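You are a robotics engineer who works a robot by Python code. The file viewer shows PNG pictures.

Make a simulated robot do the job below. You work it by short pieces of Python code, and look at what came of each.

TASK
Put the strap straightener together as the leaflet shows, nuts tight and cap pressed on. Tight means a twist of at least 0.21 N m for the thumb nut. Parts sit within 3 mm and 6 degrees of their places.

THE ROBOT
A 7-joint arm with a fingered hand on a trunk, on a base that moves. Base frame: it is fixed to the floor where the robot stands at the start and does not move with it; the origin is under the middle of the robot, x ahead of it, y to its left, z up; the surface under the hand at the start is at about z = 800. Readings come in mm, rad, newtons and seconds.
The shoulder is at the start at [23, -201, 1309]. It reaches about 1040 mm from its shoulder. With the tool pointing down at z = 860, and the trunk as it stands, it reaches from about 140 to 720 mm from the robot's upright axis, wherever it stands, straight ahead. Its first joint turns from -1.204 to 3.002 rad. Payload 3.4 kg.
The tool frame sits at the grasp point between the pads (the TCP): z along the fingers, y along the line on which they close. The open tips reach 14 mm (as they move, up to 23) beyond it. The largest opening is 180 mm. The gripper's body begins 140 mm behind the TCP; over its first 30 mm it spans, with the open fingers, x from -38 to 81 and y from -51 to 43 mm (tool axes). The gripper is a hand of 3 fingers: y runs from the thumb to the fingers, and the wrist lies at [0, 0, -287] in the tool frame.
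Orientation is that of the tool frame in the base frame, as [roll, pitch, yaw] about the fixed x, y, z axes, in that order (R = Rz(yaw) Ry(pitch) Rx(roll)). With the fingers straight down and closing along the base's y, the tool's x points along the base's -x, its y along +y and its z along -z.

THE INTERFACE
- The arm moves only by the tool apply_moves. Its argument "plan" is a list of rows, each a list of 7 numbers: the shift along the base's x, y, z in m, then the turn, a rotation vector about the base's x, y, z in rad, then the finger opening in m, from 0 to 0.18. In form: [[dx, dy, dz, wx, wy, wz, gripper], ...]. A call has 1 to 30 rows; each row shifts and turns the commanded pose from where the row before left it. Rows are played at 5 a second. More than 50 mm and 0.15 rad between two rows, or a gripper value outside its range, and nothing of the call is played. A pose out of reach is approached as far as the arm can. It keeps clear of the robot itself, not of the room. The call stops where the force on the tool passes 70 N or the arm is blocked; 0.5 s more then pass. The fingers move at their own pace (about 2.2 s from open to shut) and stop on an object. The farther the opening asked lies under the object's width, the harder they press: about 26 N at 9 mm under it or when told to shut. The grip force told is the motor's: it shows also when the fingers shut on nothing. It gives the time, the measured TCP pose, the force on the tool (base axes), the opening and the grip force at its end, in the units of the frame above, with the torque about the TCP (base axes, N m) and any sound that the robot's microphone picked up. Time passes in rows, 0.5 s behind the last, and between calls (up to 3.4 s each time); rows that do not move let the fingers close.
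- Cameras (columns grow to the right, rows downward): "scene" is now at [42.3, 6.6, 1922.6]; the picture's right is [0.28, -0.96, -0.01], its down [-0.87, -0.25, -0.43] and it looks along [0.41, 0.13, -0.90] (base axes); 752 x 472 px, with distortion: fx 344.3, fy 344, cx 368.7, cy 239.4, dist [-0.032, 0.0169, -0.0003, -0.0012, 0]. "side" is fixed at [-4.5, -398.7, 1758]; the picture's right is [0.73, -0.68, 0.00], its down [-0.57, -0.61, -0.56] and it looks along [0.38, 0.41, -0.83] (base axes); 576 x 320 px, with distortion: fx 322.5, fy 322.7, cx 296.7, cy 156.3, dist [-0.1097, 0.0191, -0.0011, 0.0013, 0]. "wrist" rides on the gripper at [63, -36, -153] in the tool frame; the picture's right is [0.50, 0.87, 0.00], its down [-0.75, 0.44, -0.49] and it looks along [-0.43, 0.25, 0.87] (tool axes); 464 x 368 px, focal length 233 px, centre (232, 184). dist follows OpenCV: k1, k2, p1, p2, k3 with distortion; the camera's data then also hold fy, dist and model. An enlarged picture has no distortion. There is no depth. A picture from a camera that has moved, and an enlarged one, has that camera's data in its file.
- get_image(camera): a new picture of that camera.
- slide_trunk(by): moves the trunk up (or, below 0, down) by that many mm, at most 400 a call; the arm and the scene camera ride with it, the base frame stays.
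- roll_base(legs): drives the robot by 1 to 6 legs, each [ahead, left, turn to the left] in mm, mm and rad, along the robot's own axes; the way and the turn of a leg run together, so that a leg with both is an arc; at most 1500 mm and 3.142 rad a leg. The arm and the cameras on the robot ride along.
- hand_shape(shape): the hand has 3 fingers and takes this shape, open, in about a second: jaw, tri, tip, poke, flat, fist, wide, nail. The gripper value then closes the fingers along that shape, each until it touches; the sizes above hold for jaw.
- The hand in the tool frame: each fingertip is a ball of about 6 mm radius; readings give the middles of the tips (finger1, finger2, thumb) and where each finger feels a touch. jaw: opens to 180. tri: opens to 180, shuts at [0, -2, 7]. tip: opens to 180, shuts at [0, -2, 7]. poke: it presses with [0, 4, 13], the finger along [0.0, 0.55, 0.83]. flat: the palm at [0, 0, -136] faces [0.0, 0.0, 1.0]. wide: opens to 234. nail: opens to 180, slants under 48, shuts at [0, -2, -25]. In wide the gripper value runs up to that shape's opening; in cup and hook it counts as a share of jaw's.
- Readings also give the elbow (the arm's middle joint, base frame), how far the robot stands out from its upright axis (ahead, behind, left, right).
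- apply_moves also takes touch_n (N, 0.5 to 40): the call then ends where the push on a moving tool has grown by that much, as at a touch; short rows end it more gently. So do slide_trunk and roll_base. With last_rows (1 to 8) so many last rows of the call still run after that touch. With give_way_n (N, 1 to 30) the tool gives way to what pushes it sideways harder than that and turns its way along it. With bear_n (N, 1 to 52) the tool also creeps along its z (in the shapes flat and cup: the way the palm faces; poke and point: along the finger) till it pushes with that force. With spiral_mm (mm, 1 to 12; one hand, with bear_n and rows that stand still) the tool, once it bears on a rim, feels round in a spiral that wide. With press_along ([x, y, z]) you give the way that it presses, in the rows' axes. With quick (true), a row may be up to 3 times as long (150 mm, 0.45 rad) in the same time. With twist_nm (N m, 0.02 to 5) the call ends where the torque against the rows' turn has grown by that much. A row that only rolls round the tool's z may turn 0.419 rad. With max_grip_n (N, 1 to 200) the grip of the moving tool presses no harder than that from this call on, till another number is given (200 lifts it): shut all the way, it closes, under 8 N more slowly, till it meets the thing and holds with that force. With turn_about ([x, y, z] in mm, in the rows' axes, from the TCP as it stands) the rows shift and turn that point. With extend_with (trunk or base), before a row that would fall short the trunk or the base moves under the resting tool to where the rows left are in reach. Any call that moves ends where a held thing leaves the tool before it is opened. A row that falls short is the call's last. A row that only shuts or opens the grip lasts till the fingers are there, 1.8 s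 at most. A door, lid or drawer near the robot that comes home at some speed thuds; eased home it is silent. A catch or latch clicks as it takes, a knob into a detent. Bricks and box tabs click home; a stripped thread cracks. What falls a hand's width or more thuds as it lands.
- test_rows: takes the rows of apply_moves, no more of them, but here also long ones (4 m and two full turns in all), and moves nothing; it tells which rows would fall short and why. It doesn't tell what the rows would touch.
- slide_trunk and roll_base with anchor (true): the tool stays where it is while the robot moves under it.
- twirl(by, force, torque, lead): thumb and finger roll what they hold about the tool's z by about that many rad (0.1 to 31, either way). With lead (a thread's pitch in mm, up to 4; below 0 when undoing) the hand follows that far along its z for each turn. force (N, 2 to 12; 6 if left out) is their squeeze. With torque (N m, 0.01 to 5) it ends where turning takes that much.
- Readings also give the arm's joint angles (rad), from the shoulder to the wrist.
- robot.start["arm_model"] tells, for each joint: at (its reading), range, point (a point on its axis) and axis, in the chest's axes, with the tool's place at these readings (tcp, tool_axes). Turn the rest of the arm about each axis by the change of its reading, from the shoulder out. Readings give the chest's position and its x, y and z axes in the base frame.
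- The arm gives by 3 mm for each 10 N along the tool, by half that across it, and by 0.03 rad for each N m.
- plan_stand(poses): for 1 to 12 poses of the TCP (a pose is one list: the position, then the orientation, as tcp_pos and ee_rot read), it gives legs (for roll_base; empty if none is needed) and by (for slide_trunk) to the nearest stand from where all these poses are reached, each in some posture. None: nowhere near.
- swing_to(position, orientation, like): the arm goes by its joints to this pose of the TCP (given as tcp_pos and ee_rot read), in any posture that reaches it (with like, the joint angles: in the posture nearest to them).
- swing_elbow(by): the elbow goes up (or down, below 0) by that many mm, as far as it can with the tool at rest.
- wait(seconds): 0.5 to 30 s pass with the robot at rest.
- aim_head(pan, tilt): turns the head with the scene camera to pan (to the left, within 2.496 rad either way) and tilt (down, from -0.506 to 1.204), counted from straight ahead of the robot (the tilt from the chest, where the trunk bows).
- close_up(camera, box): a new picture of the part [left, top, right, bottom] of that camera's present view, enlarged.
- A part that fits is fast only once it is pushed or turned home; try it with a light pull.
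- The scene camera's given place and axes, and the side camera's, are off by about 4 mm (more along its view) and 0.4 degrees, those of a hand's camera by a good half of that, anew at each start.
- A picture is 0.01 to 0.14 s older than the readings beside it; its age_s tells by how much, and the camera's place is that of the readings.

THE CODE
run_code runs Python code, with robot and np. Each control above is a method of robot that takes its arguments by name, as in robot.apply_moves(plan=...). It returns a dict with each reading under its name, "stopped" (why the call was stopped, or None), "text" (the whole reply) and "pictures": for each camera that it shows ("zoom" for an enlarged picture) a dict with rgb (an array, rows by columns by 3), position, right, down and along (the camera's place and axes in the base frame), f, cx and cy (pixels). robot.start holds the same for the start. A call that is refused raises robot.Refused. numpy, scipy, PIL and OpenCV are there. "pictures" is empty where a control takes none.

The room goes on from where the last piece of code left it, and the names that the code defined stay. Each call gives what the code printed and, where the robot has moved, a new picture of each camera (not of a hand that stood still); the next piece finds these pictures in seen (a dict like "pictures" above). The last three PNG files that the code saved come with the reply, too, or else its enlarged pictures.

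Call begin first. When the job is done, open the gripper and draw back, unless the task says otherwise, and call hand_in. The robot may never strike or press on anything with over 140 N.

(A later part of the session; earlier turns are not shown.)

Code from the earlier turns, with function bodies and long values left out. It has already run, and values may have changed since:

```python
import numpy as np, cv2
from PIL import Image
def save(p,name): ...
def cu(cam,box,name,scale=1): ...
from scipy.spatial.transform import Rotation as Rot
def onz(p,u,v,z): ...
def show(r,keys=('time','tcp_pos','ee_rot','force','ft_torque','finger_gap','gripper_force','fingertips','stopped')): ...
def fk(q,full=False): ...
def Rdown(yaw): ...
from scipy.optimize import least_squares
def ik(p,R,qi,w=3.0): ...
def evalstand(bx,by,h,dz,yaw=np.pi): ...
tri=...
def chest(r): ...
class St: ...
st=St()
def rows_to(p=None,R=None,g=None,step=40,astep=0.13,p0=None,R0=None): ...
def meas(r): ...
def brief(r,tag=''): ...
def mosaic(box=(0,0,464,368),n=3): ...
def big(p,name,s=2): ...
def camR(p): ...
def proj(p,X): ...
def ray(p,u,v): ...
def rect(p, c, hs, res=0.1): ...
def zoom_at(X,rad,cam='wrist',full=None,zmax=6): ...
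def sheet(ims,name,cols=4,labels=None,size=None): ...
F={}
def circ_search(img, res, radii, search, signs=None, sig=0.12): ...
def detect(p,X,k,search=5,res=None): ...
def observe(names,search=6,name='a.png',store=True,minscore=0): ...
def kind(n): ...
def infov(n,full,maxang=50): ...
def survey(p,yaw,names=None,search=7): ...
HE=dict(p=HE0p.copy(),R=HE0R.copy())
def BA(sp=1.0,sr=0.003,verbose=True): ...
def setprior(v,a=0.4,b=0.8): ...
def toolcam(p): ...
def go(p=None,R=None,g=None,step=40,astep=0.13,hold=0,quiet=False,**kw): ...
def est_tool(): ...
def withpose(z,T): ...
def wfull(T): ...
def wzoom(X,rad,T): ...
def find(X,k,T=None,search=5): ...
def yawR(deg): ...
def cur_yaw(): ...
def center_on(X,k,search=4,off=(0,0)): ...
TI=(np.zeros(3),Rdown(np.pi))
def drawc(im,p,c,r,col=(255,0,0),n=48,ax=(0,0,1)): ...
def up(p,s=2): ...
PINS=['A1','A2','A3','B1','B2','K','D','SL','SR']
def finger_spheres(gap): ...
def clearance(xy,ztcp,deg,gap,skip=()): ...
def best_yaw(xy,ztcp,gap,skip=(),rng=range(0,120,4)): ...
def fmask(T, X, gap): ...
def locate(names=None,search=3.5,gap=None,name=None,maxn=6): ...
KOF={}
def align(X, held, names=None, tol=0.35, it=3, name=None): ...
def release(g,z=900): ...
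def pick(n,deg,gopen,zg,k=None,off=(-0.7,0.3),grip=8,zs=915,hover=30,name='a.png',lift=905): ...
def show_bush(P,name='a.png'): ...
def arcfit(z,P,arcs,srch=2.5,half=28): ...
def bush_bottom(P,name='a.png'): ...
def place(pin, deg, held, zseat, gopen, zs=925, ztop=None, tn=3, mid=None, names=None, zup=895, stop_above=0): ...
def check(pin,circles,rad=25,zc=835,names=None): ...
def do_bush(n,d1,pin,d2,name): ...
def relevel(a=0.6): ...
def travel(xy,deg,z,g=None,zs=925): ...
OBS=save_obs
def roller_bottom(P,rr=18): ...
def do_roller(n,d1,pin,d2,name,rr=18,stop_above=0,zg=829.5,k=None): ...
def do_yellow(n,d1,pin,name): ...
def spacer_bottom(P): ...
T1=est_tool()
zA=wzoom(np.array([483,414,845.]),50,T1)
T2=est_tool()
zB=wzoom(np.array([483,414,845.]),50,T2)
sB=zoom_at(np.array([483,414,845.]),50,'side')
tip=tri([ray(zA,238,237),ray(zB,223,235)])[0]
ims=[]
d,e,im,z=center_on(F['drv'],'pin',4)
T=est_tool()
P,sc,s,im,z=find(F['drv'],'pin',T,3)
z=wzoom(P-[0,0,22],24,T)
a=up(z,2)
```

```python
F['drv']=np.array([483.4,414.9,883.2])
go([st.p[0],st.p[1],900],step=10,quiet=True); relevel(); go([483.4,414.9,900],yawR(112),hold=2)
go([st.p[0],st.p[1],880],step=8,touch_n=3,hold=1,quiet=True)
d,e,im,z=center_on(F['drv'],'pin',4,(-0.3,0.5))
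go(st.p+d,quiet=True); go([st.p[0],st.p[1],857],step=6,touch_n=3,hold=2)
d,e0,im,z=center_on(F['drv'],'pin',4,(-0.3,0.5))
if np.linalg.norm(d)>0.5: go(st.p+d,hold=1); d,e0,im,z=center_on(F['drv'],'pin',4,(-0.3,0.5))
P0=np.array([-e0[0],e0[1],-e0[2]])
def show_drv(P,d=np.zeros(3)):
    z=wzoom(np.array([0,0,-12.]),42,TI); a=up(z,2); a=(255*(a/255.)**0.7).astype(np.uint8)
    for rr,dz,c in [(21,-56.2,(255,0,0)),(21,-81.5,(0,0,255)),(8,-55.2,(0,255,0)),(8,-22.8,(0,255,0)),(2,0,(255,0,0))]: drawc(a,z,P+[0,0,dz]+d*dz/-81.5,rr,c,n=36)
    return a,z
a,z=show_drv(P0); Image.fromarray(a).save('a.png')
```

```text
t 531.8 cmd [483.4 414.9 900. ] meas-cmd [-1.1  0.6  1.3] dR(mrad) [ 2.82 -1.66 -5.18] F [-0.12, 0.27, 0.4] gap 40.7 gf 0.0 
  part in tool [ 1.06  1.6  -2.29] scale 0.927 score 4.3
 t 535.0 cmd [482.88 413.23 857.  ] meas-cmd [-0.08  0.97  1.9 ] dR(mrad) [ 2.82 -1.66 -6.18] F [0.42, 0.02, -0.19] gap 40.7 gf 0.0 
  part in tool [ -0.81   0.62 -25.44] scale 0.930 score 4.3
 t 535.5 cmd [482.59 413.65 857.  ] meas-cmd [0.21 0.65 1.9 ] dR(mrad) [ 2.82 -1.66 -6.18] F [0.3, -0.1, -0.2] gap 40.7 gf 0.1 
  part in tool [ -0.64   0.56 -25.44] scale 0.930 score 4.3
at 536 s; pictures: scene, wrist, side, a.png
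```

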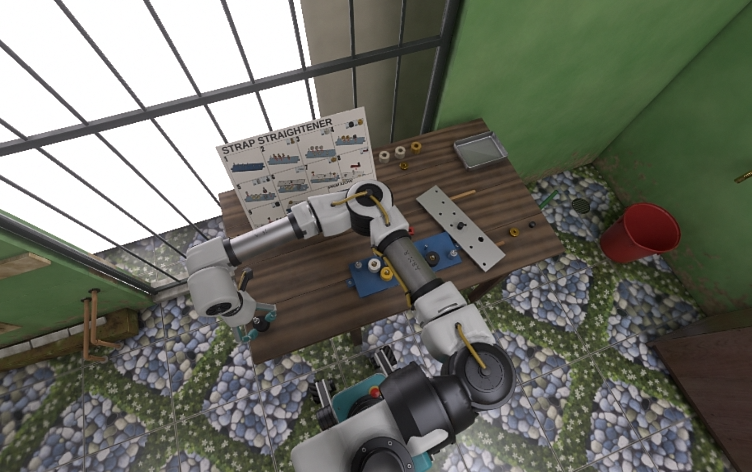

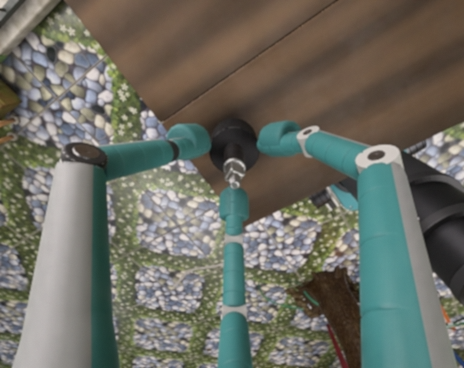

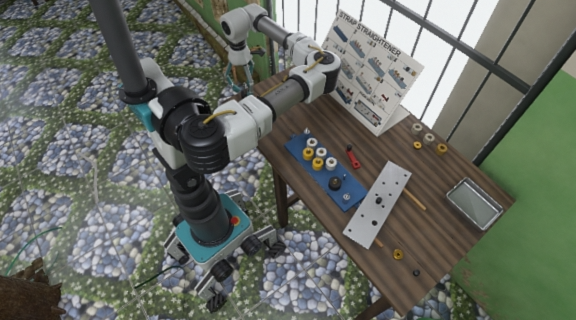

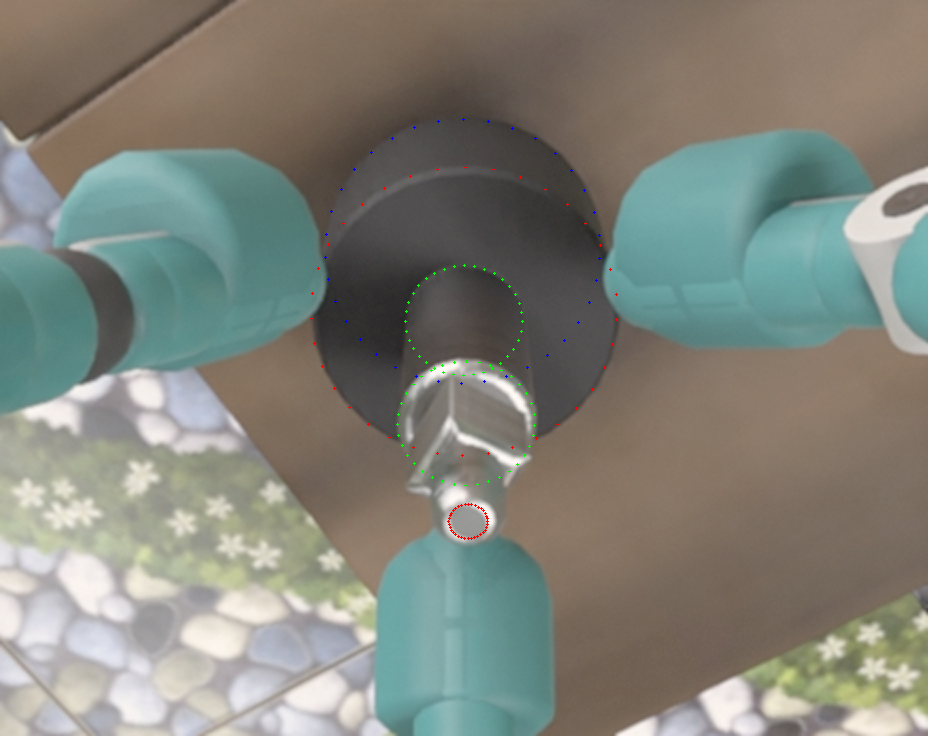

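```python
r=go(g=0.0,hold=3,max_grip_n=6); r=go(hold=3,max_grip_n=14); print(r.get('touch'))
go(st.p+[0,0,12],step=4,quiet=True); go([st.p[0],st.p[1],945],step=15,hold=4)
P,sc,s,im,z=find(P0,'pin',TI,4); print(P,P0,sc,s)
a,z=show_drv(P)
d=arcfit(z,P,[(21,-81.5,22)],srch=5); d2=arcfit(z,P,[(21,-56.2,22),(8,-55.2,24)],srch=4); print(d,d2)
a,z=show_drv(P,d); Image.fromarray(a).save('a.png')
big(zoom_at(st.p+[0,0,-25],50,'scene'),'b.png',1.2)
```

```text
t 537.3 cmd [482.59 413.65 857.  ] meas-cmd [0.21 0.65 1.8 ] dR(mrad) [ 2.82 -1.66 -6.18] F [0.15, 0.01, 0.06] gap 12.7 gf 4.3 
 t 538.2 cmd [482.59 413.65 857.  ] meas-cmd [0.21 0.65 1.7 ] dR(mrad) [ 2.82 -1.66 -6.18] F [0.11, 0.15, -0.06] gap 12.8 gf 10.2 
[[6.7, 5.0, 7.3], [-7.5, 5.5, 7.0], [-0.4, -7.3, 6.8]]
 t 541.5 cmd [482.59 413.65 945.  ] meas-cmd [ 0.31 -0.05  2.6 ] dR(mrad) [ 2.82 -1.66 -6.18] F [0.11, -0.07, -0.55] gap 12.6 gf 13.7 
[ 1.21  3.01 25.44] [ 0.64  0.56 25.44] 0.9329999999999999 4.239513257476185
[-1.4 -2.2  0. ] [ 0.4 -1.1  0. ]
at 542 s; pictures: scene, wrist, side, a.png, b.png
```

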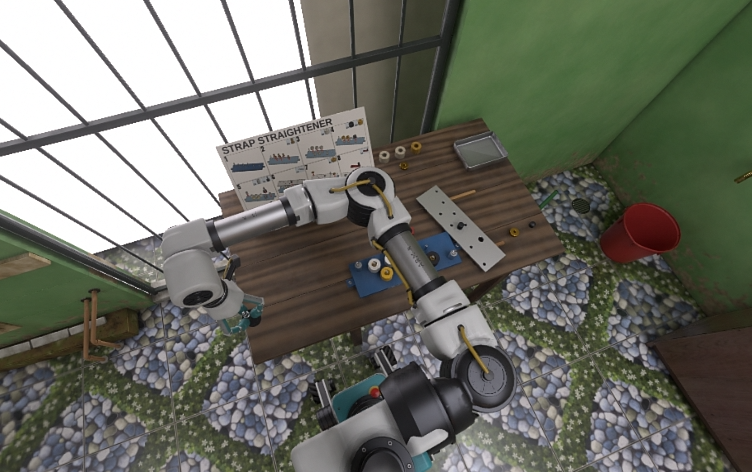

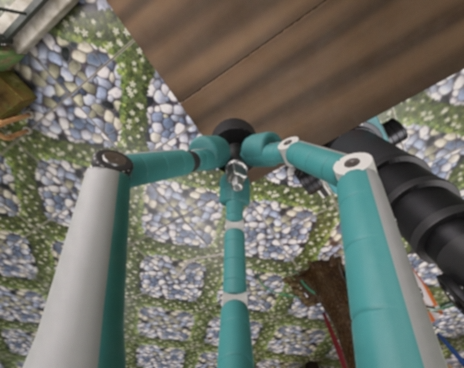

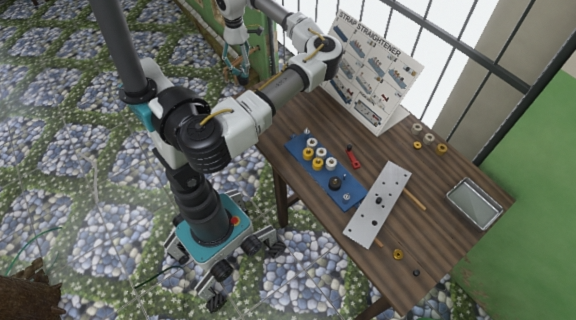

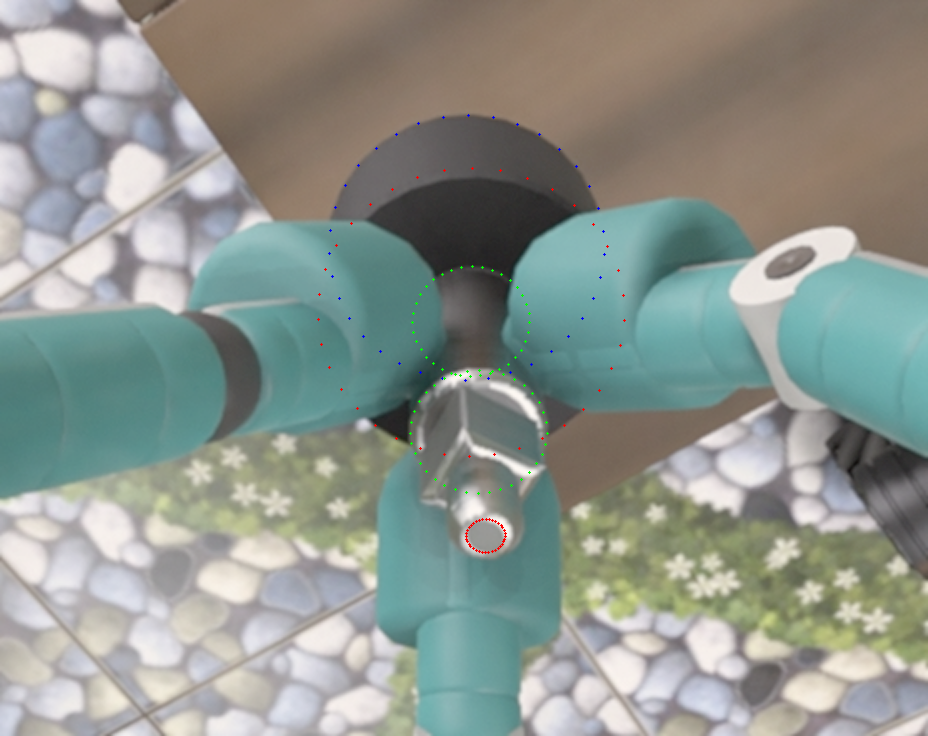

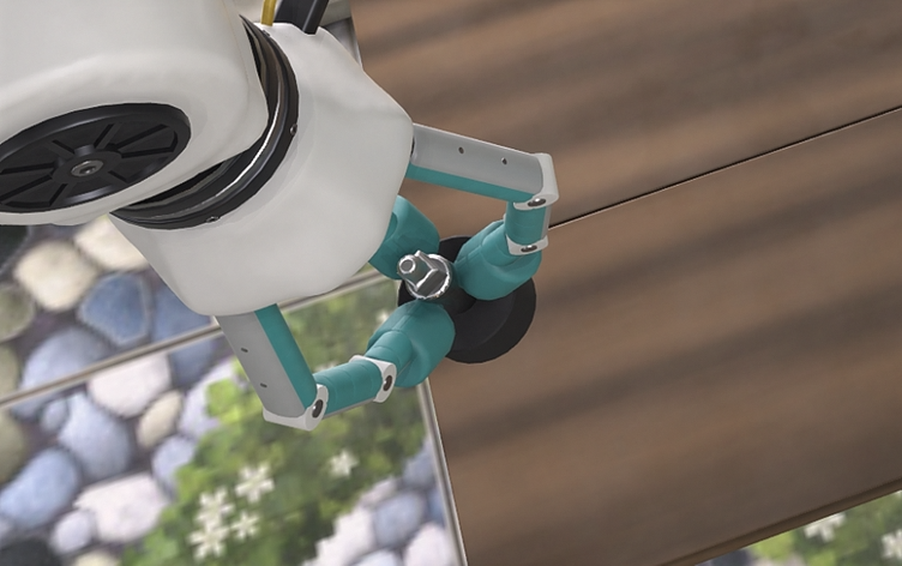

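```python
def TI2tool(v): return np.array([-v[0],v[1],-v[2]])
def upright(deg,axis_TI):
    R=yawR(deg); a=R@TI2tool(axis_TI); a/=np.linalg.norm(a)   # axis pointing up
    w=np.cross(a,[0,0,1]); return Rot.from_rotvec(w).as_matrix()@R
Hd=P+d+[0,0,-82.3]; axis=P-Hd
Rt=upright(84.3,axis)
tgt=F['D']+np.array([0.25,0,0])
travel(tgt[:2]-(Rt@TI2tool(Hd))[:2],84.3,945,zs=945)
pt=np.r_[tgt[:2],853]-Rt@TI2tool(Hd)
go([pt[0],pt[1],945],Rt,quiet=True); go(pt,step=12,hold=3,touch_n=3)
P2,sc,s,im,z=find(P,'pin',TI,3); a,z=show_drv(P2,d); d3=arcfit(z,P2,[(21,-81.5,22)],srch=5); print(P2,d3)
Hd=P2+d3+[0,0,-82.3]
T,e=align(tgt,Hd,['A1','A2','A3','B1','B2','K','SR'],tol=0.4,it=4,name='b.png')
a,z=show_drv(P2,d3); Image.fromarray(a).save('a.png')
big(zoom_at(st.p+[0,0,-35],50,'scene'),'c.png',1.2)
```

```text
t 546.3 cmd [ 486.78 -116.46  945.  ] meas-cmd [1.52 1.66 1.1 ] dR(mrad) [-5.32 -3.09  5.29] F [-0.03, 0.17, -1.28] gap 12.7 gf 13.8 
 t 549.4 cmd [ 486.78 -116.46  909.81] meas-cmd [ 0.42 -0.24  2.09] dR(mrad) [-3.39 -3.82  4.44] F [0.04, -0.16, -1.24] gap 12.1 gf 14.1 
[ 1.08  2.36 25.44] [-1.2 -1.4  0. ]
  locate: shift [-0.46  0.36  0.57  1.08  0.62  1.71] res {'A3': 0.03, 'A2': 0.03, 'B1': 0.14, 'A1': 0.13, 'SR': 0.03} tool-cmd [-0.29  0.26  1.41]
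  error [  0.3   -0.24 -12.26]
at 549 s; pictures: scene, wrist, side, b.png, a.png, c.png
```

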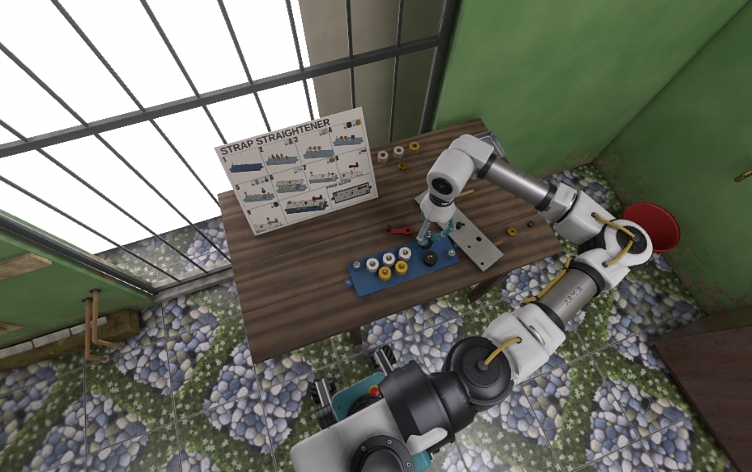

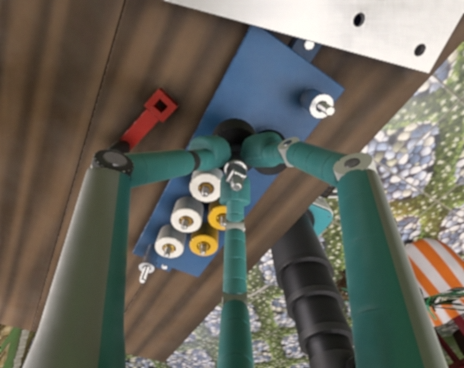

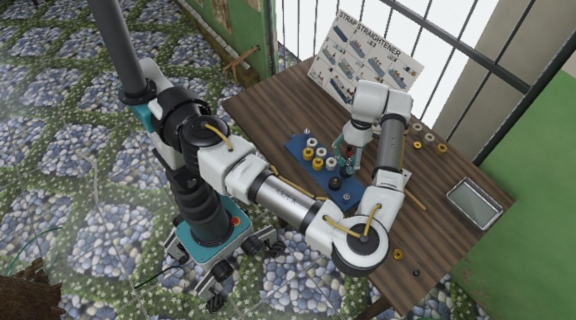

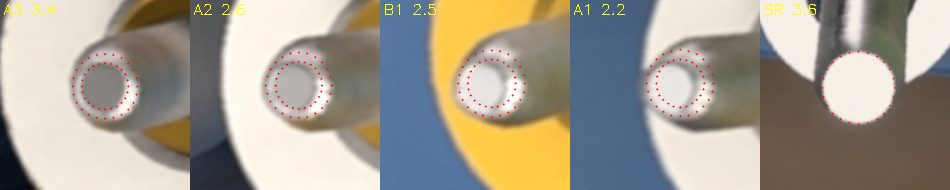

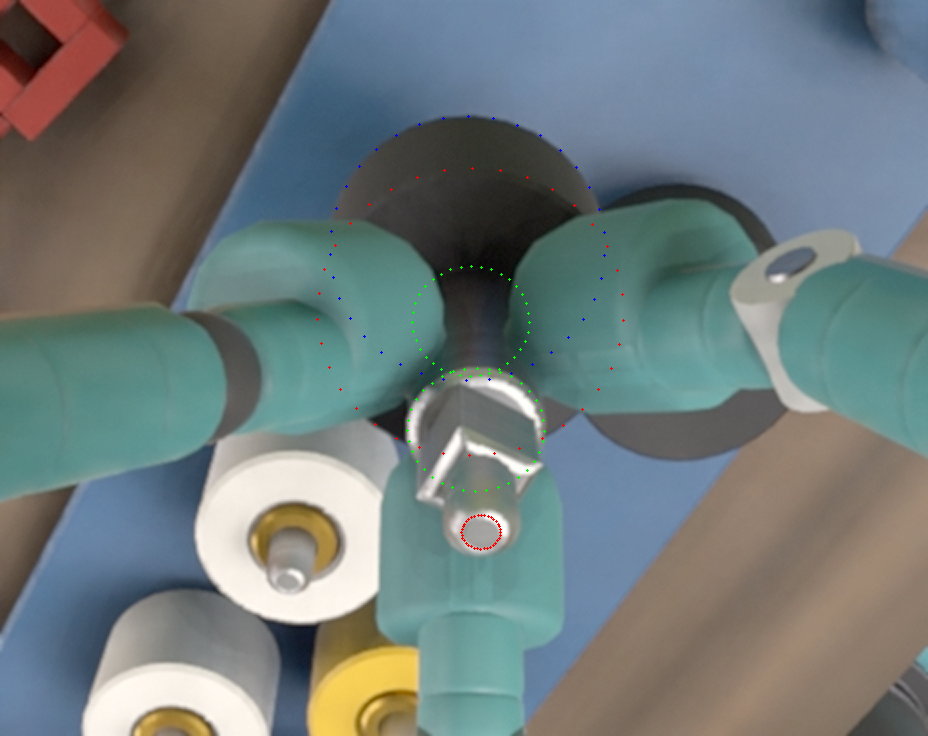

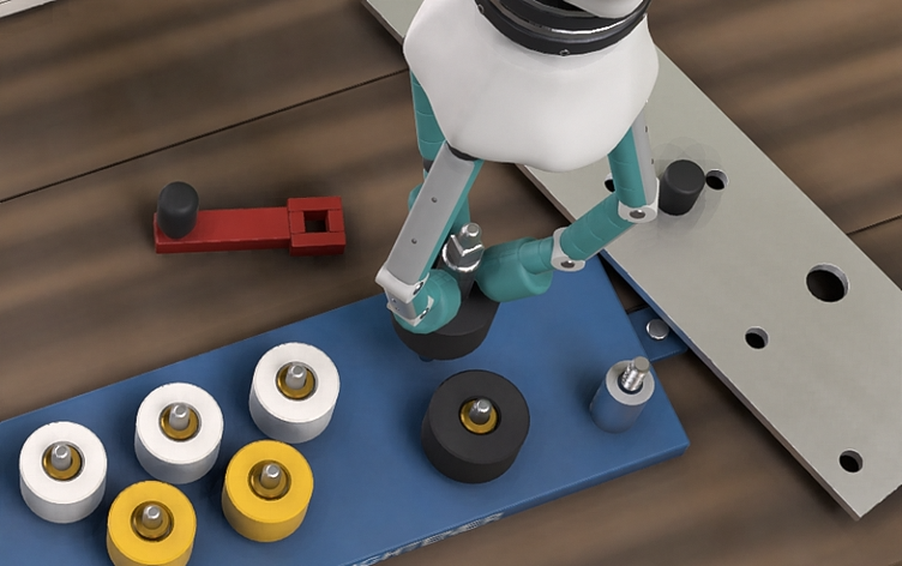

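```python
go(st.p+[0.2,-0.15,0],quiet=True)
r=go([st.p[0],st.p[1],866],step=1.6,touch_n=3,hold=1); print(r['text'])
a,z=show_drv(P2,d3); Image.fromarray(a).save('a.png')
big(zoom_at(st.p+[0,0,-25],50,'scene'),'c.png',1.2)
```

```text
t 555.8 cmd [ 486.98 -116.61  873.7 ] meas-cmd [ 1.22 -0.09  0.  ] dR(mrad) [-3.1  -0.83  5.49] F [-1.4, -0.2, -1.8] gap 11.7 gf 13.9 STOP:stopped in row 27: the force on the tool changed by as much as was asked; the commanded pose now lies on the row's line, as far along as the tool got
time: 555.8
tcp_pos: [488.2, -116.7, 873.7]
ee_rot: [3.116, 0.014, -1.665]
force: [-1.4, -0.2, -1.8]
ft_torque: [-0.01, 0.03, -0.01]
finger_gap: 11.7
gripper_force: 13.9
shape: tip
fingertips: [[10.5, 6.8, 6.3], [-9.6, 6.7, 6.6], [-0.7, -8.9, 6.3]]
touch: [[6.9, 6.4, 7.2], [-7.4, 6.4, 7.5], [-0.5, -5.7, 6.2]]
joint angles: [1.408, 1.452, -1.368, 2.012, -1.592, 1.564, 0.656]
elbow: [209.7, -331.7, 1171.8]
joints allow a turn about the tool's z of: [2.269, -3.665]
trunk travel left (down, up): [-291.0, 252.0]
robot x, y, heading: [86.8, 244.8, 0.004]
stands out: [487.0, 271.0, 251.0, 658.0]
chest position: [115.3, 240.3, 1184.0]
chest axes: [[0.9966, 0.0038, -0.0824], [-0.0033, 1.0, 0.0058], [0.0824, -0.0055, 0.9966]]
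head pan, tilt: [-0.45, 1.148]
stopped in row 27: the force on the tool changed by as much as was asked; the commanded pose now lies on the row's line, as far along as the tool got
at 556 s; pictures: scene, wrist, side, a.png, c.png
```

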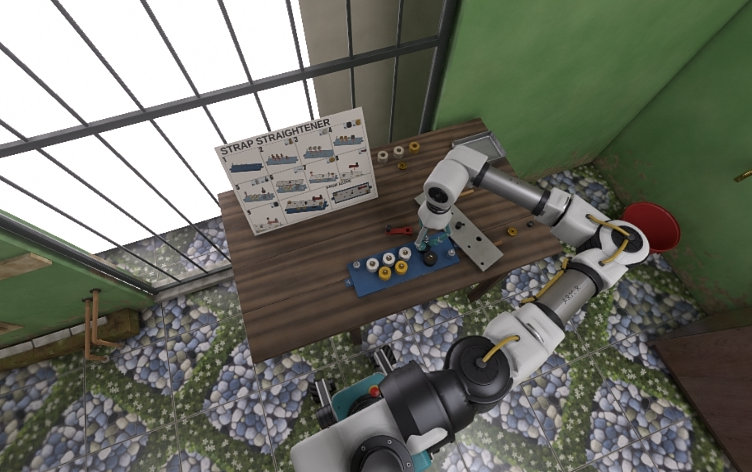

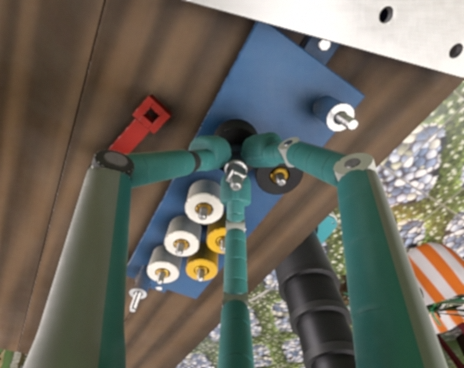

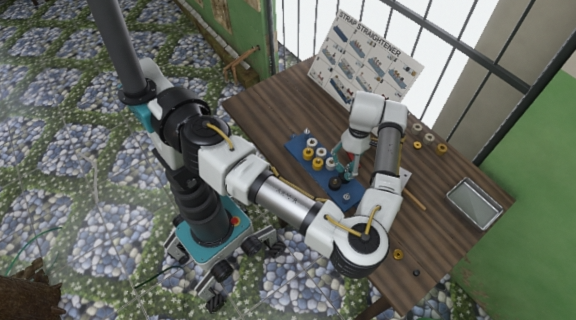

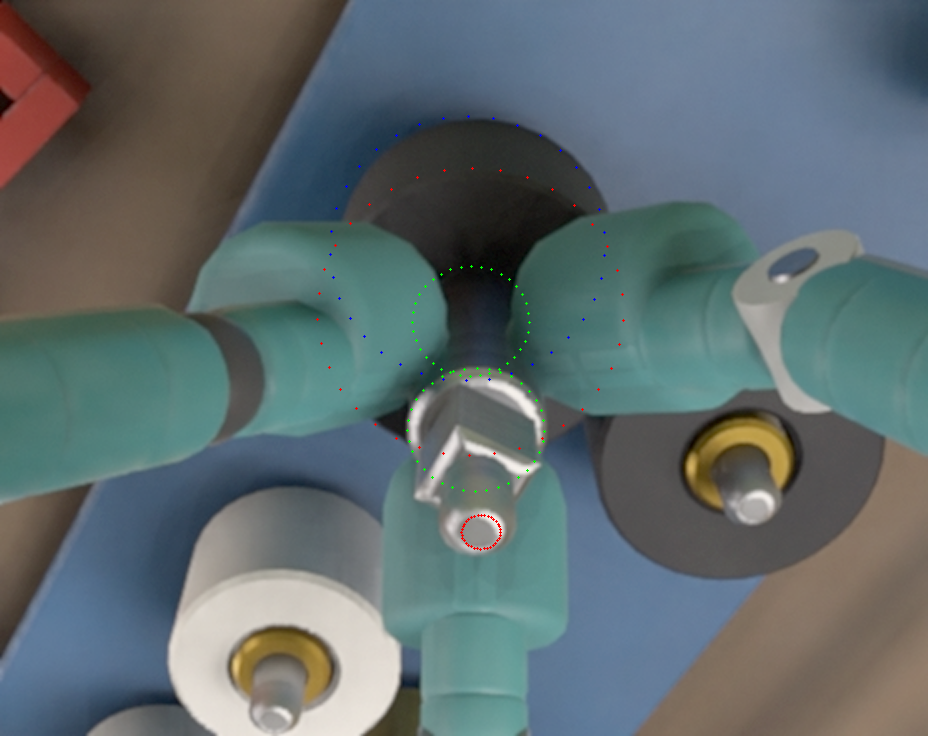

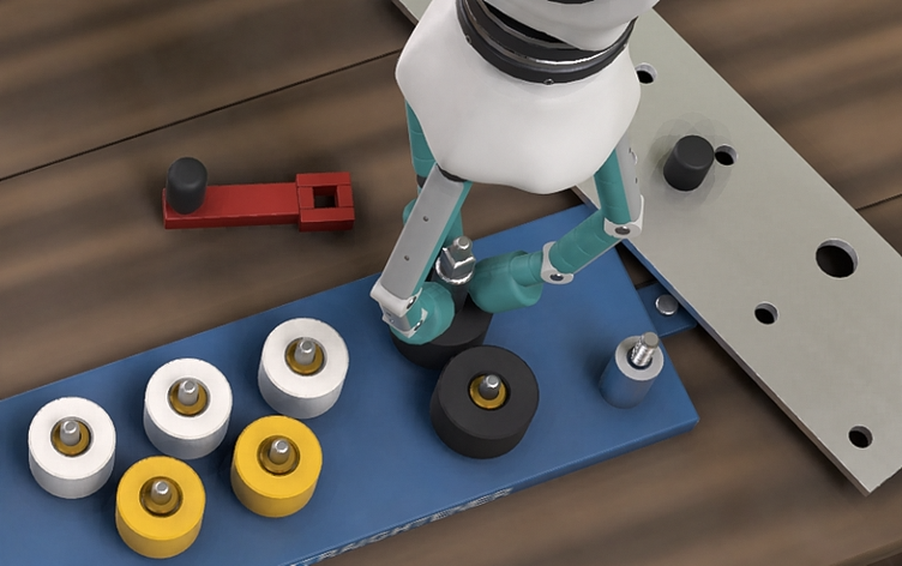

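```python
r=go([st.p[0],st.p[1],867],step=0.6,touch_n=6,hold=1); print(r['force'])
r=robot.wait(seconds=0.6); print(r['tcp_pos'],r.get('mean force'))
if st.p[2]>869:
    release(0.030,925)
    relevel(); go(R=yawR(84.3),hold=2)
    T,_,_=locate(['A1','A2','A3','B1','B2','K','SR'])
    z=wzoom(np.r_[F['D'][:2],860],45,T); a=up(z,2); a=(255*(a/255.)**0.7).astype(np.uint8)
    for rr,dz,c in [(21,-56.2,(255,0,0)),(21,-81.5,(0,0,255)),(8,-55.2,(0,255,0)),(8,-22.8,(0,255,0)),(2,0,(255,0,0))]: drawc(a,z,np.r_[F['D'][:2],900.3+dz],rr,c,n=36)
    Image.fromarray(a).save('a.png')
    z=wzoom(np.r_[F['D'][:2],888],14,T); Image.fromarray(rect(z,np.r_[F['D'][:2],888],12,0.03)).save('b.png')
```

```text
t 557.6 cmd [ 486.98 -116.61  873.5 ] meas-cmd [1.02 0.01 0.  ] dR(mrad) [-3.1  -0.83  3.49] F [-1.5, -0.7, 0.8] gap 12.2 gf 13.6 STOP:stopped in row 6: the force on the tool changed by as much as was asked; the commanded pose now lies on the row's line, as far along as the tool got
[-1.5, -0.7, 0.8]
[488.0, -116.5, 873.5] [-1.74, -0.73, 0.37]
 t 562.5 cmd [ 486.98 -116.61  925.  ] meas-cmd [ 0.72  0.61 -0.4 ] dR(mrad) [-3.29 -2.82  3.46] F [0.2, -0.5, -0.2] gap 31.2 gf 0.1 
 t 563.1 cmd [ 486.98 -116.61  925.  ] meas-cmd [ 0.92  0.81 -0.7 ] dR(mrad) [-3.64  3.96  6.27] F [-0.55, 0.0, 0.3] gap 31.2 gf 0.1 
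  locate: shift [ 0.23  1.11 -0.13  0.81  0.68  1.16] res {'A3': 0.01, 'A2': 0.04, 'B1': 0.23, 'A1': 0.48, 'SR': 0.06} tool-cmd [ 0.59  1.43 -0.41]
at 563 s; pictures: scene, wrist, side, a.png, b.png
```

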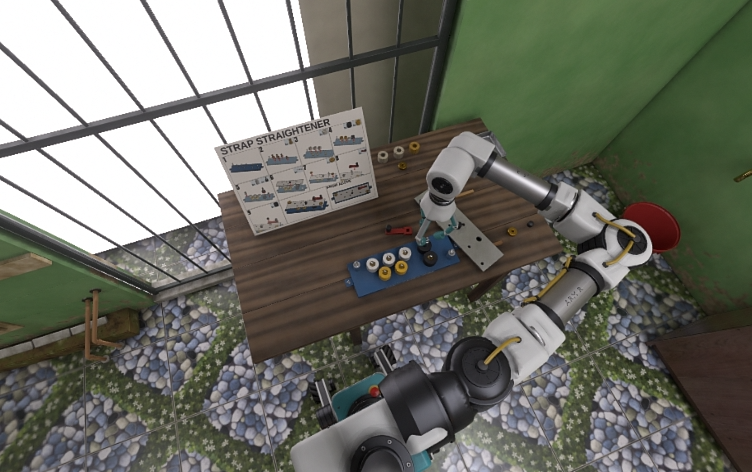

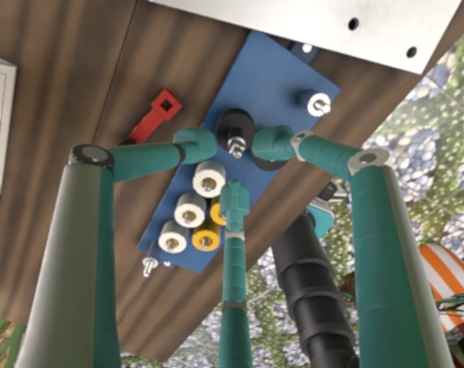

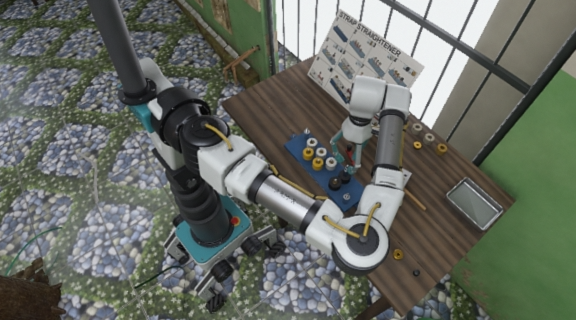

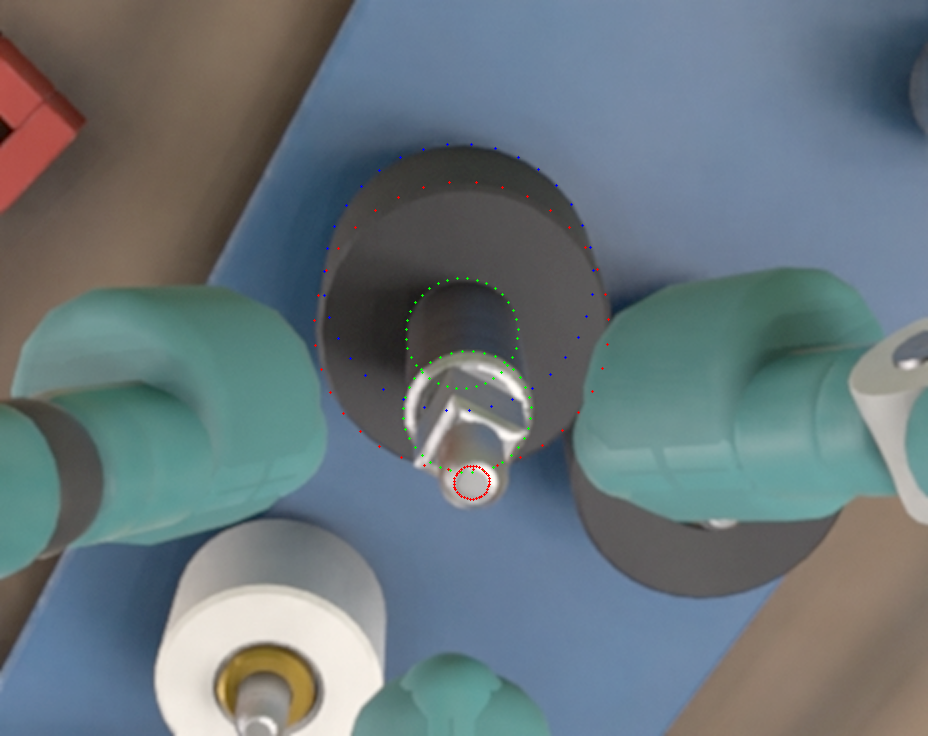

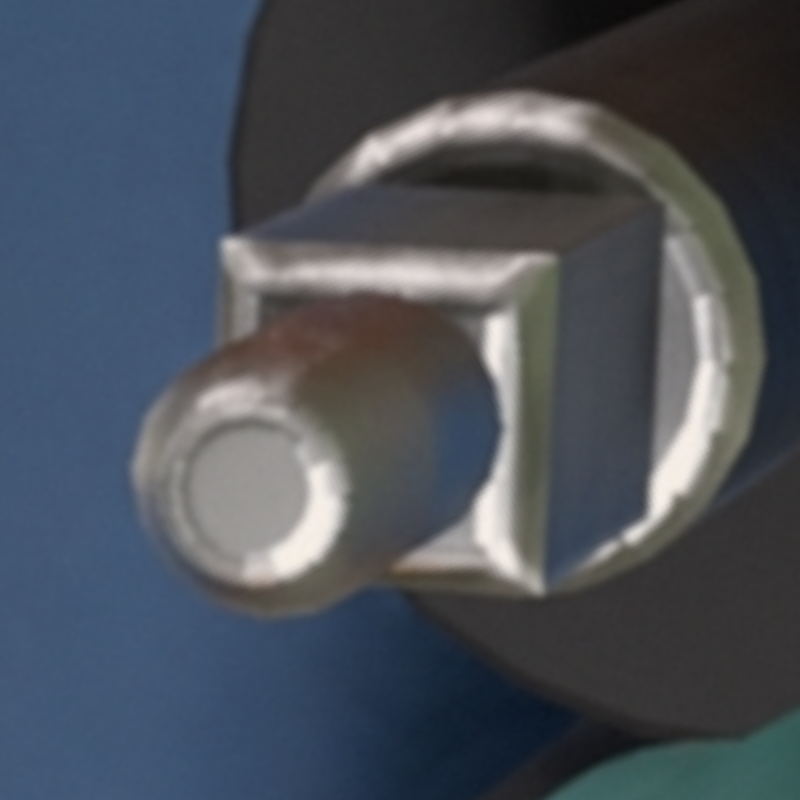

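```python
OBS['D']=[(21,845),(8,877),(5,900.3)]; OBS.pop('drv',None)
F['Dtip']=np.r_[F['D'][:2],900.3]; KOF['Dtip']='pin'
travel([500,-255],20,940,g=0.17,zs=940)
T1=est_tool(); W=robot.get_image(camera='wrist')['pictures']['wrist']; big(W,'a.png',2); WA=withpose(W,T1)
z=wzoom(np.array([492,-250,825.]),30,T1); big(z,'b.png',1.5); zK1=z
```

```text
t 567.1 cmd [ 500. -255.  940.] meas-cmd [0.9 0.1 0.4] dR(mrad) [-6.03  3.13  0.54] F [-0.36, -0.18, -0.01] gap 169.4 gf 0.0
at 567 s; pictures: scene, wrist, side, a.png, b.png
```

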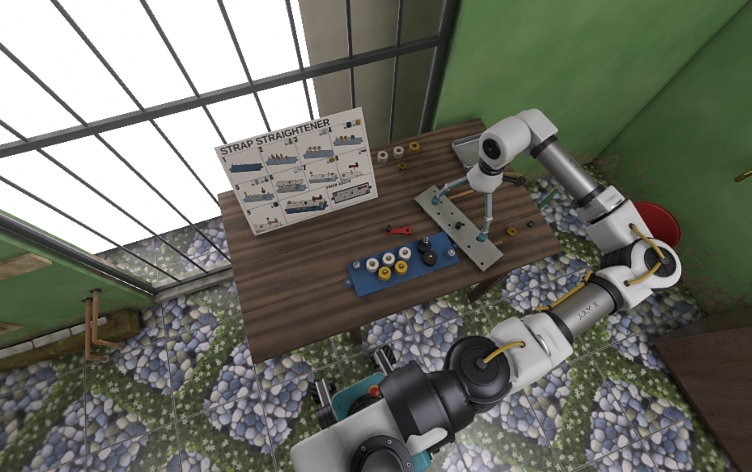

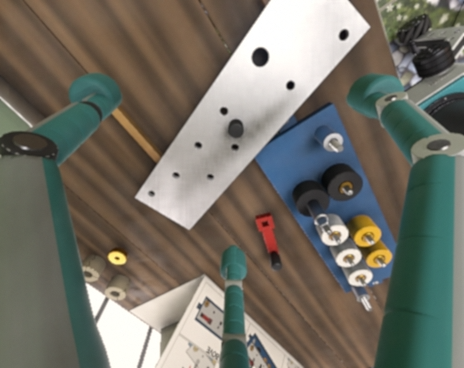

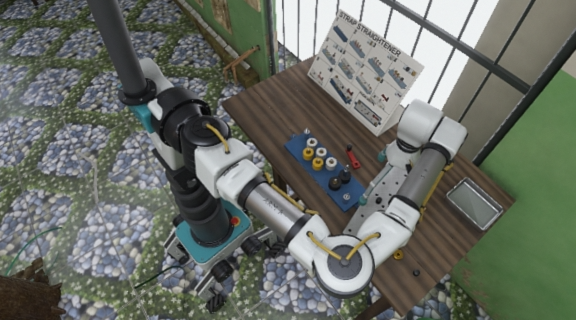

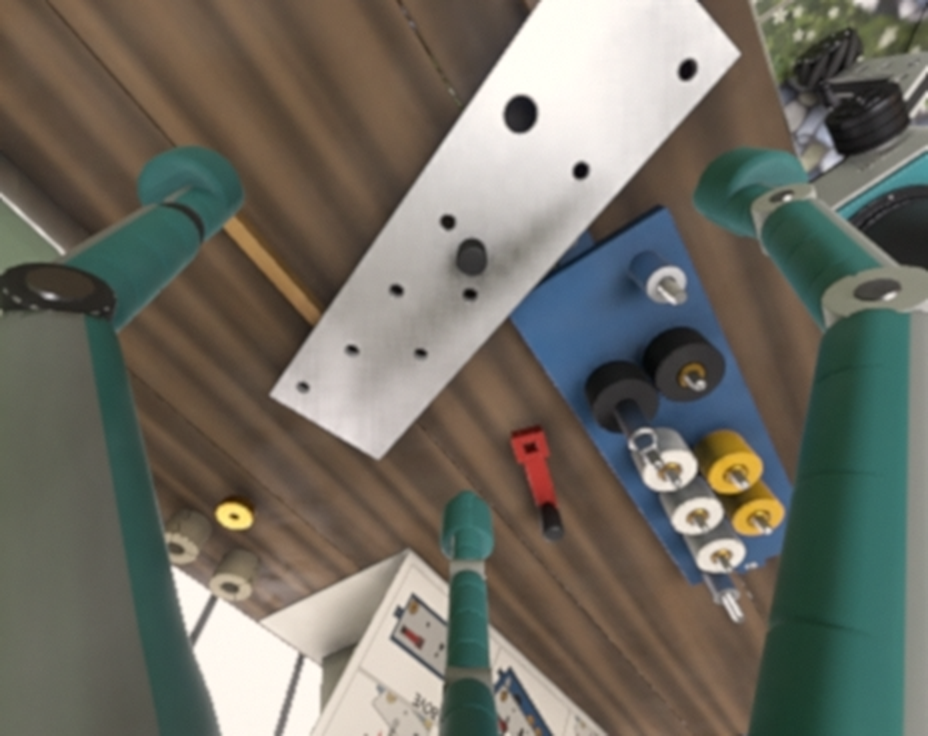

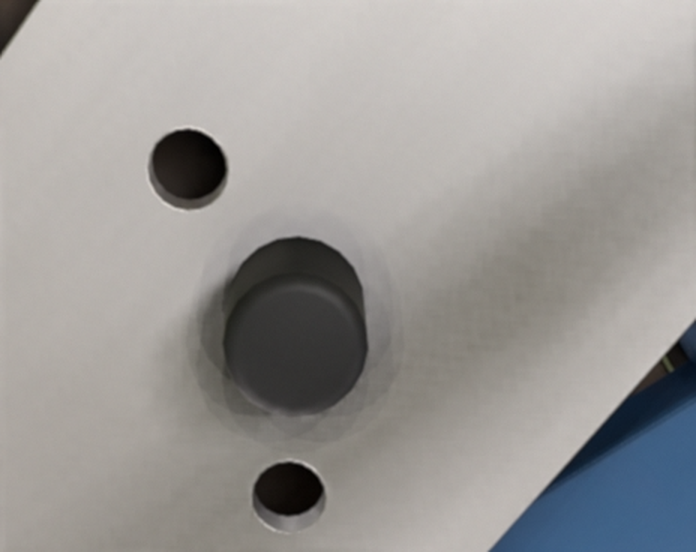

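```python
C0=np.array([470.2,-39.0,0])
PM={n:np.r_[F[n][:2],0]-C0 for n in PINS}
clicks=dict(SR=(688,69),D=(520,113),K=(581,171),A3=(448,222),B2=(470,295),A2=(397,291),B1=(421,353),A1=(352,350),SL=(303,387))
Tl,_,_=locate(['K','A3','B2','A2','B1','SR','Dtip'])
def pnp(obs,T,R0,t0,prior=None):
    ns=list(obs); X=np.array([PM[n] for n in ns]); O=np.array([obs[n] for n in ns])
    pc=T[0]+T[1]@HE['p']; Rc=T[1]@HE['R']
    def pose(x): return Rot.from_rotvec(x[3:]/1000).as_matrix()@R0,t0+x[:3]
    def rs(x):
        R,t=pose(x); Y=(X@R.T+t-pc)@Rc; return (Y[:,:2]/Y[:,2:]-O)*Y[:,2:]
    pr=np.array(prior if prior is not None else [100,100,100,1000,1000,1000.])
    s=least_squares(lambda x:np.r_[rs(x).ravel()/0.08,x/pr],np.zeros(6),loss='soft_l1',f_scale=2)
    return (*pose(s.x),dict(zip(ns,np.linalg.norm(rs(s.x),axis=1).round(2).tolist())))
obs={n:np.array([(u/2-232)/233.1,(v/2-184)/233.1]) for n,(u,v) in clicks.items()}
Rp,tp,e=pnp(obs,Tl,Rot.from_euler('z',-1.15).as_matrix(),np.array([492,-250,815.]))
print(tp,np.degrees(Rot.from_matrix(Rp).as_euler('xyz')),e)
def plate_view(Rp,tp,T):
    # camera pose as seen from the plate's frame
    return (Rp.T@(T[0]-tp),Rp.T@T[1])
HR={n:5.0 for n in PINS}; HR['D']=9.3
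def plate_obs(Rp,tp,T,names,search=2.5):
    Tp=plate_view(Rp,tp,T); obs={}; ims=[];lab=[]
    for n in names:
        z=wzoom(PM[n],HR[n]+search+1,Tp)
        if z is None: continue
        P,sc,s,im=detect(z,PM[n],([HR[n]],[1]),search)
        Y=(P-z['position'])@camR(z); obs[n]=Y[:2]/Y[2]; ims.append(im); lab.append('%s %.2f %.1f'%(n,sc*HR[n],s))
    return obs,ims,lab
obs,ims,lab=plate_obs(Rp,tp,Tl,PINS); sheet(ims,'a.png',5,lab,size=230)
Rp,tp,e=pnp(obs,Tl,Rp,tp); print(tp,np.degrees(Rot.from_matrix(Rp).as_euler('xyz')),e)
```

```text
locate: shift [ 0.1   0.01  0.02  0.02 -0.03 -0.09] res {'B2': 0.0} tool-cmd [0.46 0.05 0.18]
[ 504.42 -252.52  820.42] [ -0.3   -0.25 -72.12] {'SR': 0.04, 'D': 0.74, 'K': 0.33, 'A3': 0.14, 'B2': 0.41, 'A2': 0.38, 'B1': 0.27, 'A1': 0.15, 'SL': 0.1}
[ 504.59 -252.25  820.54] [  0.31   1.22 -72.15] {'A1': 0.06, 'A2': 0.06, 'A3': 0.12, 'B1': 0.03, 'B2': 0.01, 'K': 0.16, 'D': 0.07, 'SL': 0.03, 'SR': 0.07}
at 567 s; pictures: a.png
```

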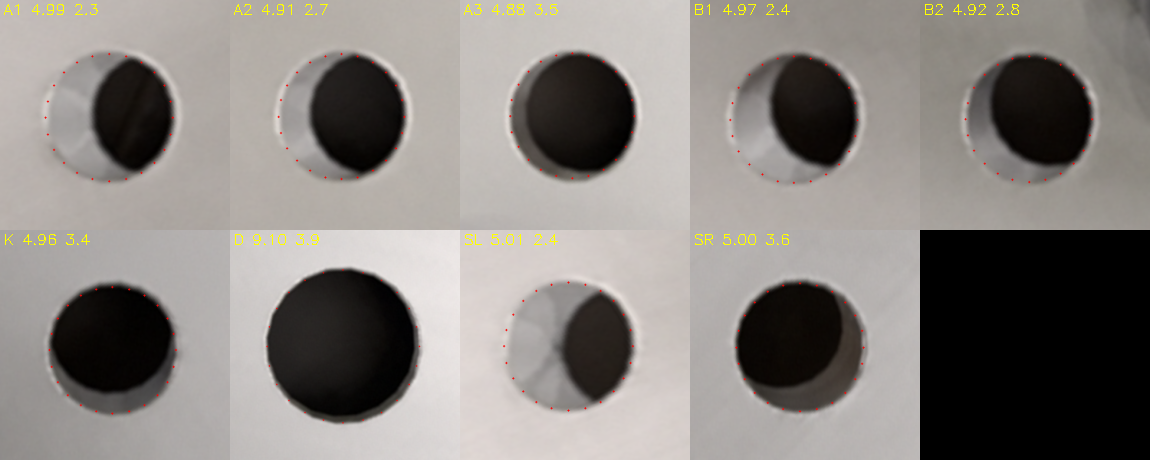

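```python
Rp1,tp1=Rp,tp; zK1=withpose(zK1,Tl)
travel([500,-255],100,930,g=0.17,zs=940)
T2,_,_=locate(['K','A3','B2','A2','B1','SR','Dtip'])
vis=[n for n in PINS if fmask(T2,Rp@PM[n]+tp,170)]
obs,ims,lab=plate_obs(Rp,tp,T2,vis); sheet(ims,'a.png',5,lab,size=230)
Rp,tp,e=pnp(obs,T2,Rp,tp); print(tp,np.degrees(Rot.from_matrix(Rp).as_euler('xyz')),e)
zK2=wzoom(tp+[0,0,10],25,T2); big(zK2,'b.png',1.5)
for dd in range(-40,200,10):
    R=yawR(dd); T=(np.array([0,0,20.]),R); f=wfull(T)
    v=[n for n in PINS if fmask(T,PM[n],14) and 8<proj(f,PM[n])[0,0]<456 and 8<proj(f,PM[n])[0,1]<360]
    print(dd,v)
```

```text
t 571.0 cmd [ 500. -255.  930.] meas-cmd [-0.1  1.  -0.7] dR(mrad) [ 2.07 -0.24 -3.74] F [0.1, -0.01, 0.02] gap 169.4 gf 0.0 
  no features
[ 504.32 -252.06  820.47] [  0.26   1.24 -72.  ] {'SL': 0.0}
-40 ['B1', 'K', 'SR']
-30 ['A2', 'K', 'SR']
-20 ['A2', 'K', 'SR']
-10 ['A1', 'A2', 'K', 'D', 'SR']
0 ['A1', 'A2', 'K', 'D', 'SL']
10 ['A1', 'B1', 'K', 'D', 'SL']
20 ['A1', 'B1', 'K', 'D', 'SL']
30 ['A1', 'B1', 'K', 'D', 'SL']
40 ['B1', 'K', 'D']
50 ['B1', 'B2', 'K', 'D', 'SL']
60 ['A1', 'A2', 'B2', 'K', 'D', 'SL']
70 ['A1', 'A2', 'K', 'D', 'SL']
80 ['A1', 'A2', 'K', 'D', 'SL']
90 ['A1', 'A2', 'B1', 'K', 'D']
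100 ['A1', 'A3', 'B1', 'K', 'D', 'SR']
110 ['A3', 'B1', 'K', 'D', 'SR']
120 ['A3', 'B1', 'D', 'SR']
130 ['A3', 'B1', 'D', 'SL', 'SR']
140 ['A2', 'A3', 'B2', 'D', 'SL']
150 ['A1', 'A2', 'B2', 'D', 'SL']
160 ['A1', 'A2', 'K', 'SL']
170 ['A1', 'A2', 'B1', 'K', 'SL']
180 ['A1', 'A2', 'B1', 'K', 'SR']
190 ['A1', 'A2', 'B1', 'K', 'D', 'SR']
at 571 s; pictures: scene, wrist, side, a.png, b.png
```

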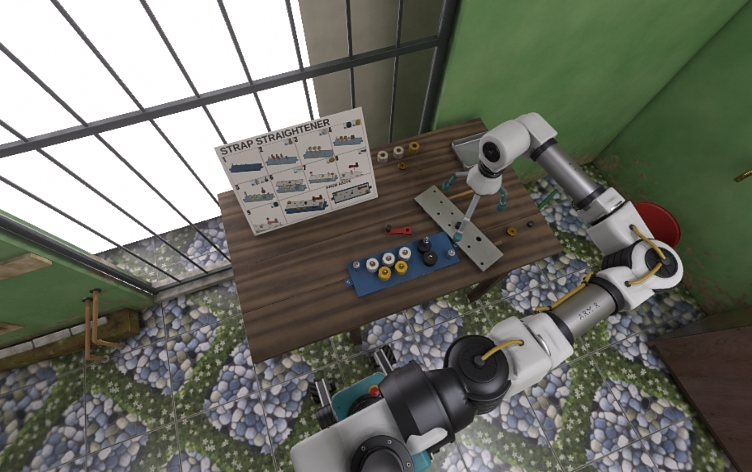

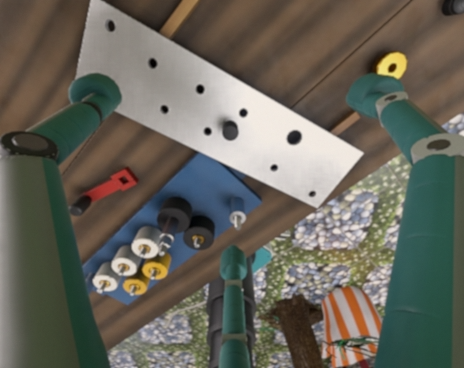

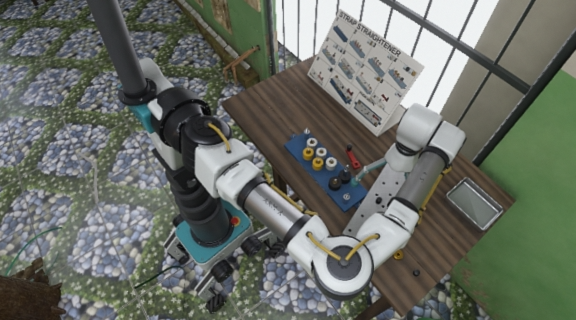

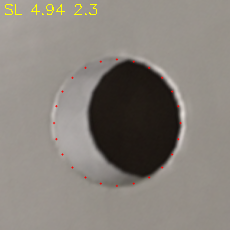

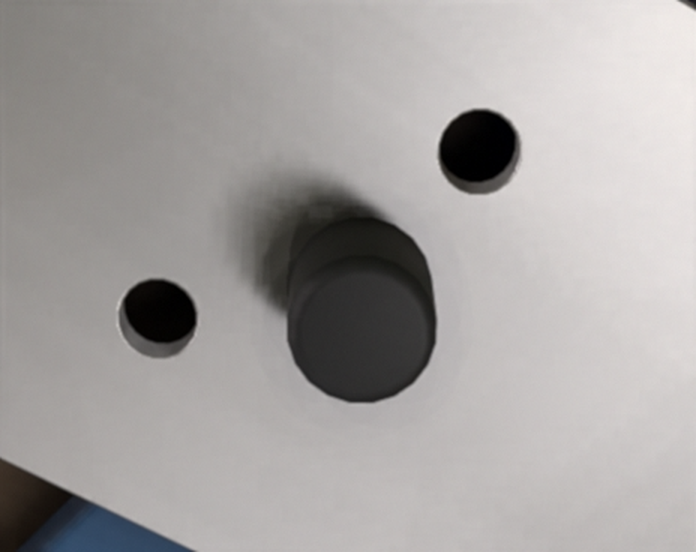

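```python
_fmask=fmask
def fmask(T,X,gap):
    if gap>100:
        u,v=proj(wfull(T),X)[0]
        return not((v>238 and abs(u-233)<22) or (v>65 and (u<130 or u>342) and v<170) or (v>=170 and (u<100 or u>375)))
    return _fmask(T,X,gap)
T2,_,_=locate(['K','A3','B2','A2','B1','SR','Dtip'])
Rp,tp=Rp1,tp1
obs,ims,lab=plate_obs(Rp,tp,T2,PINS); sheet(ims,'a.png',5,lab,size=230)
Rp,tp,e=pnp(obs,T2,Rp,tp); print(tp,np.degrees(Rot.from_matrix(Rp).as_euler('xyz')),e)
zK2=withpose(zK2,plate_view(Rp,tp,T2)); zK1p=withpose(zK1,plate_view(Rp1,tp1,Tl))
print('knob top',tri([ray(zK1p,296/1.5,345/1.5),ray(zK2,362/1.5,330/1.5)]))
ims=[]
for z in (zK1p,zK2):
    a=up(z,1.5); drawc(a,z,[0,0,0],8.5,n=24); drawc(a,z,[0,0,17],8.5,(0,255,0),n=24); ims.append(a)
sheet(ims,'b.png')
```

```text
locate: shift [ 0.54  0.15 -0.07  0.97 -1.57  1.69] res {'Dtip': 0.05, 'K': 0.35, 'A3': 0.15, 'SR': 0.06} tool-cmd [ 0.5   0.55 -0.35]
[ 505.29 -251.46  820.2 ] [  0.25   1.29 -71.99] {'A1': 0.02, 'A2': 0.1, 'A3': 0.06, 'B1': 0.05, 'B2': 0.03, 'K': 0.15, 'D': 0.08, 'SL': 0.08, 'SR': 0.11}
knob top (array([-3.22, -3.43, 18.74]), [np.float64(0.01707755674193175), np.float64(0.017077556741927215)])
at 571 s; pictures: a.png, b.png
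```

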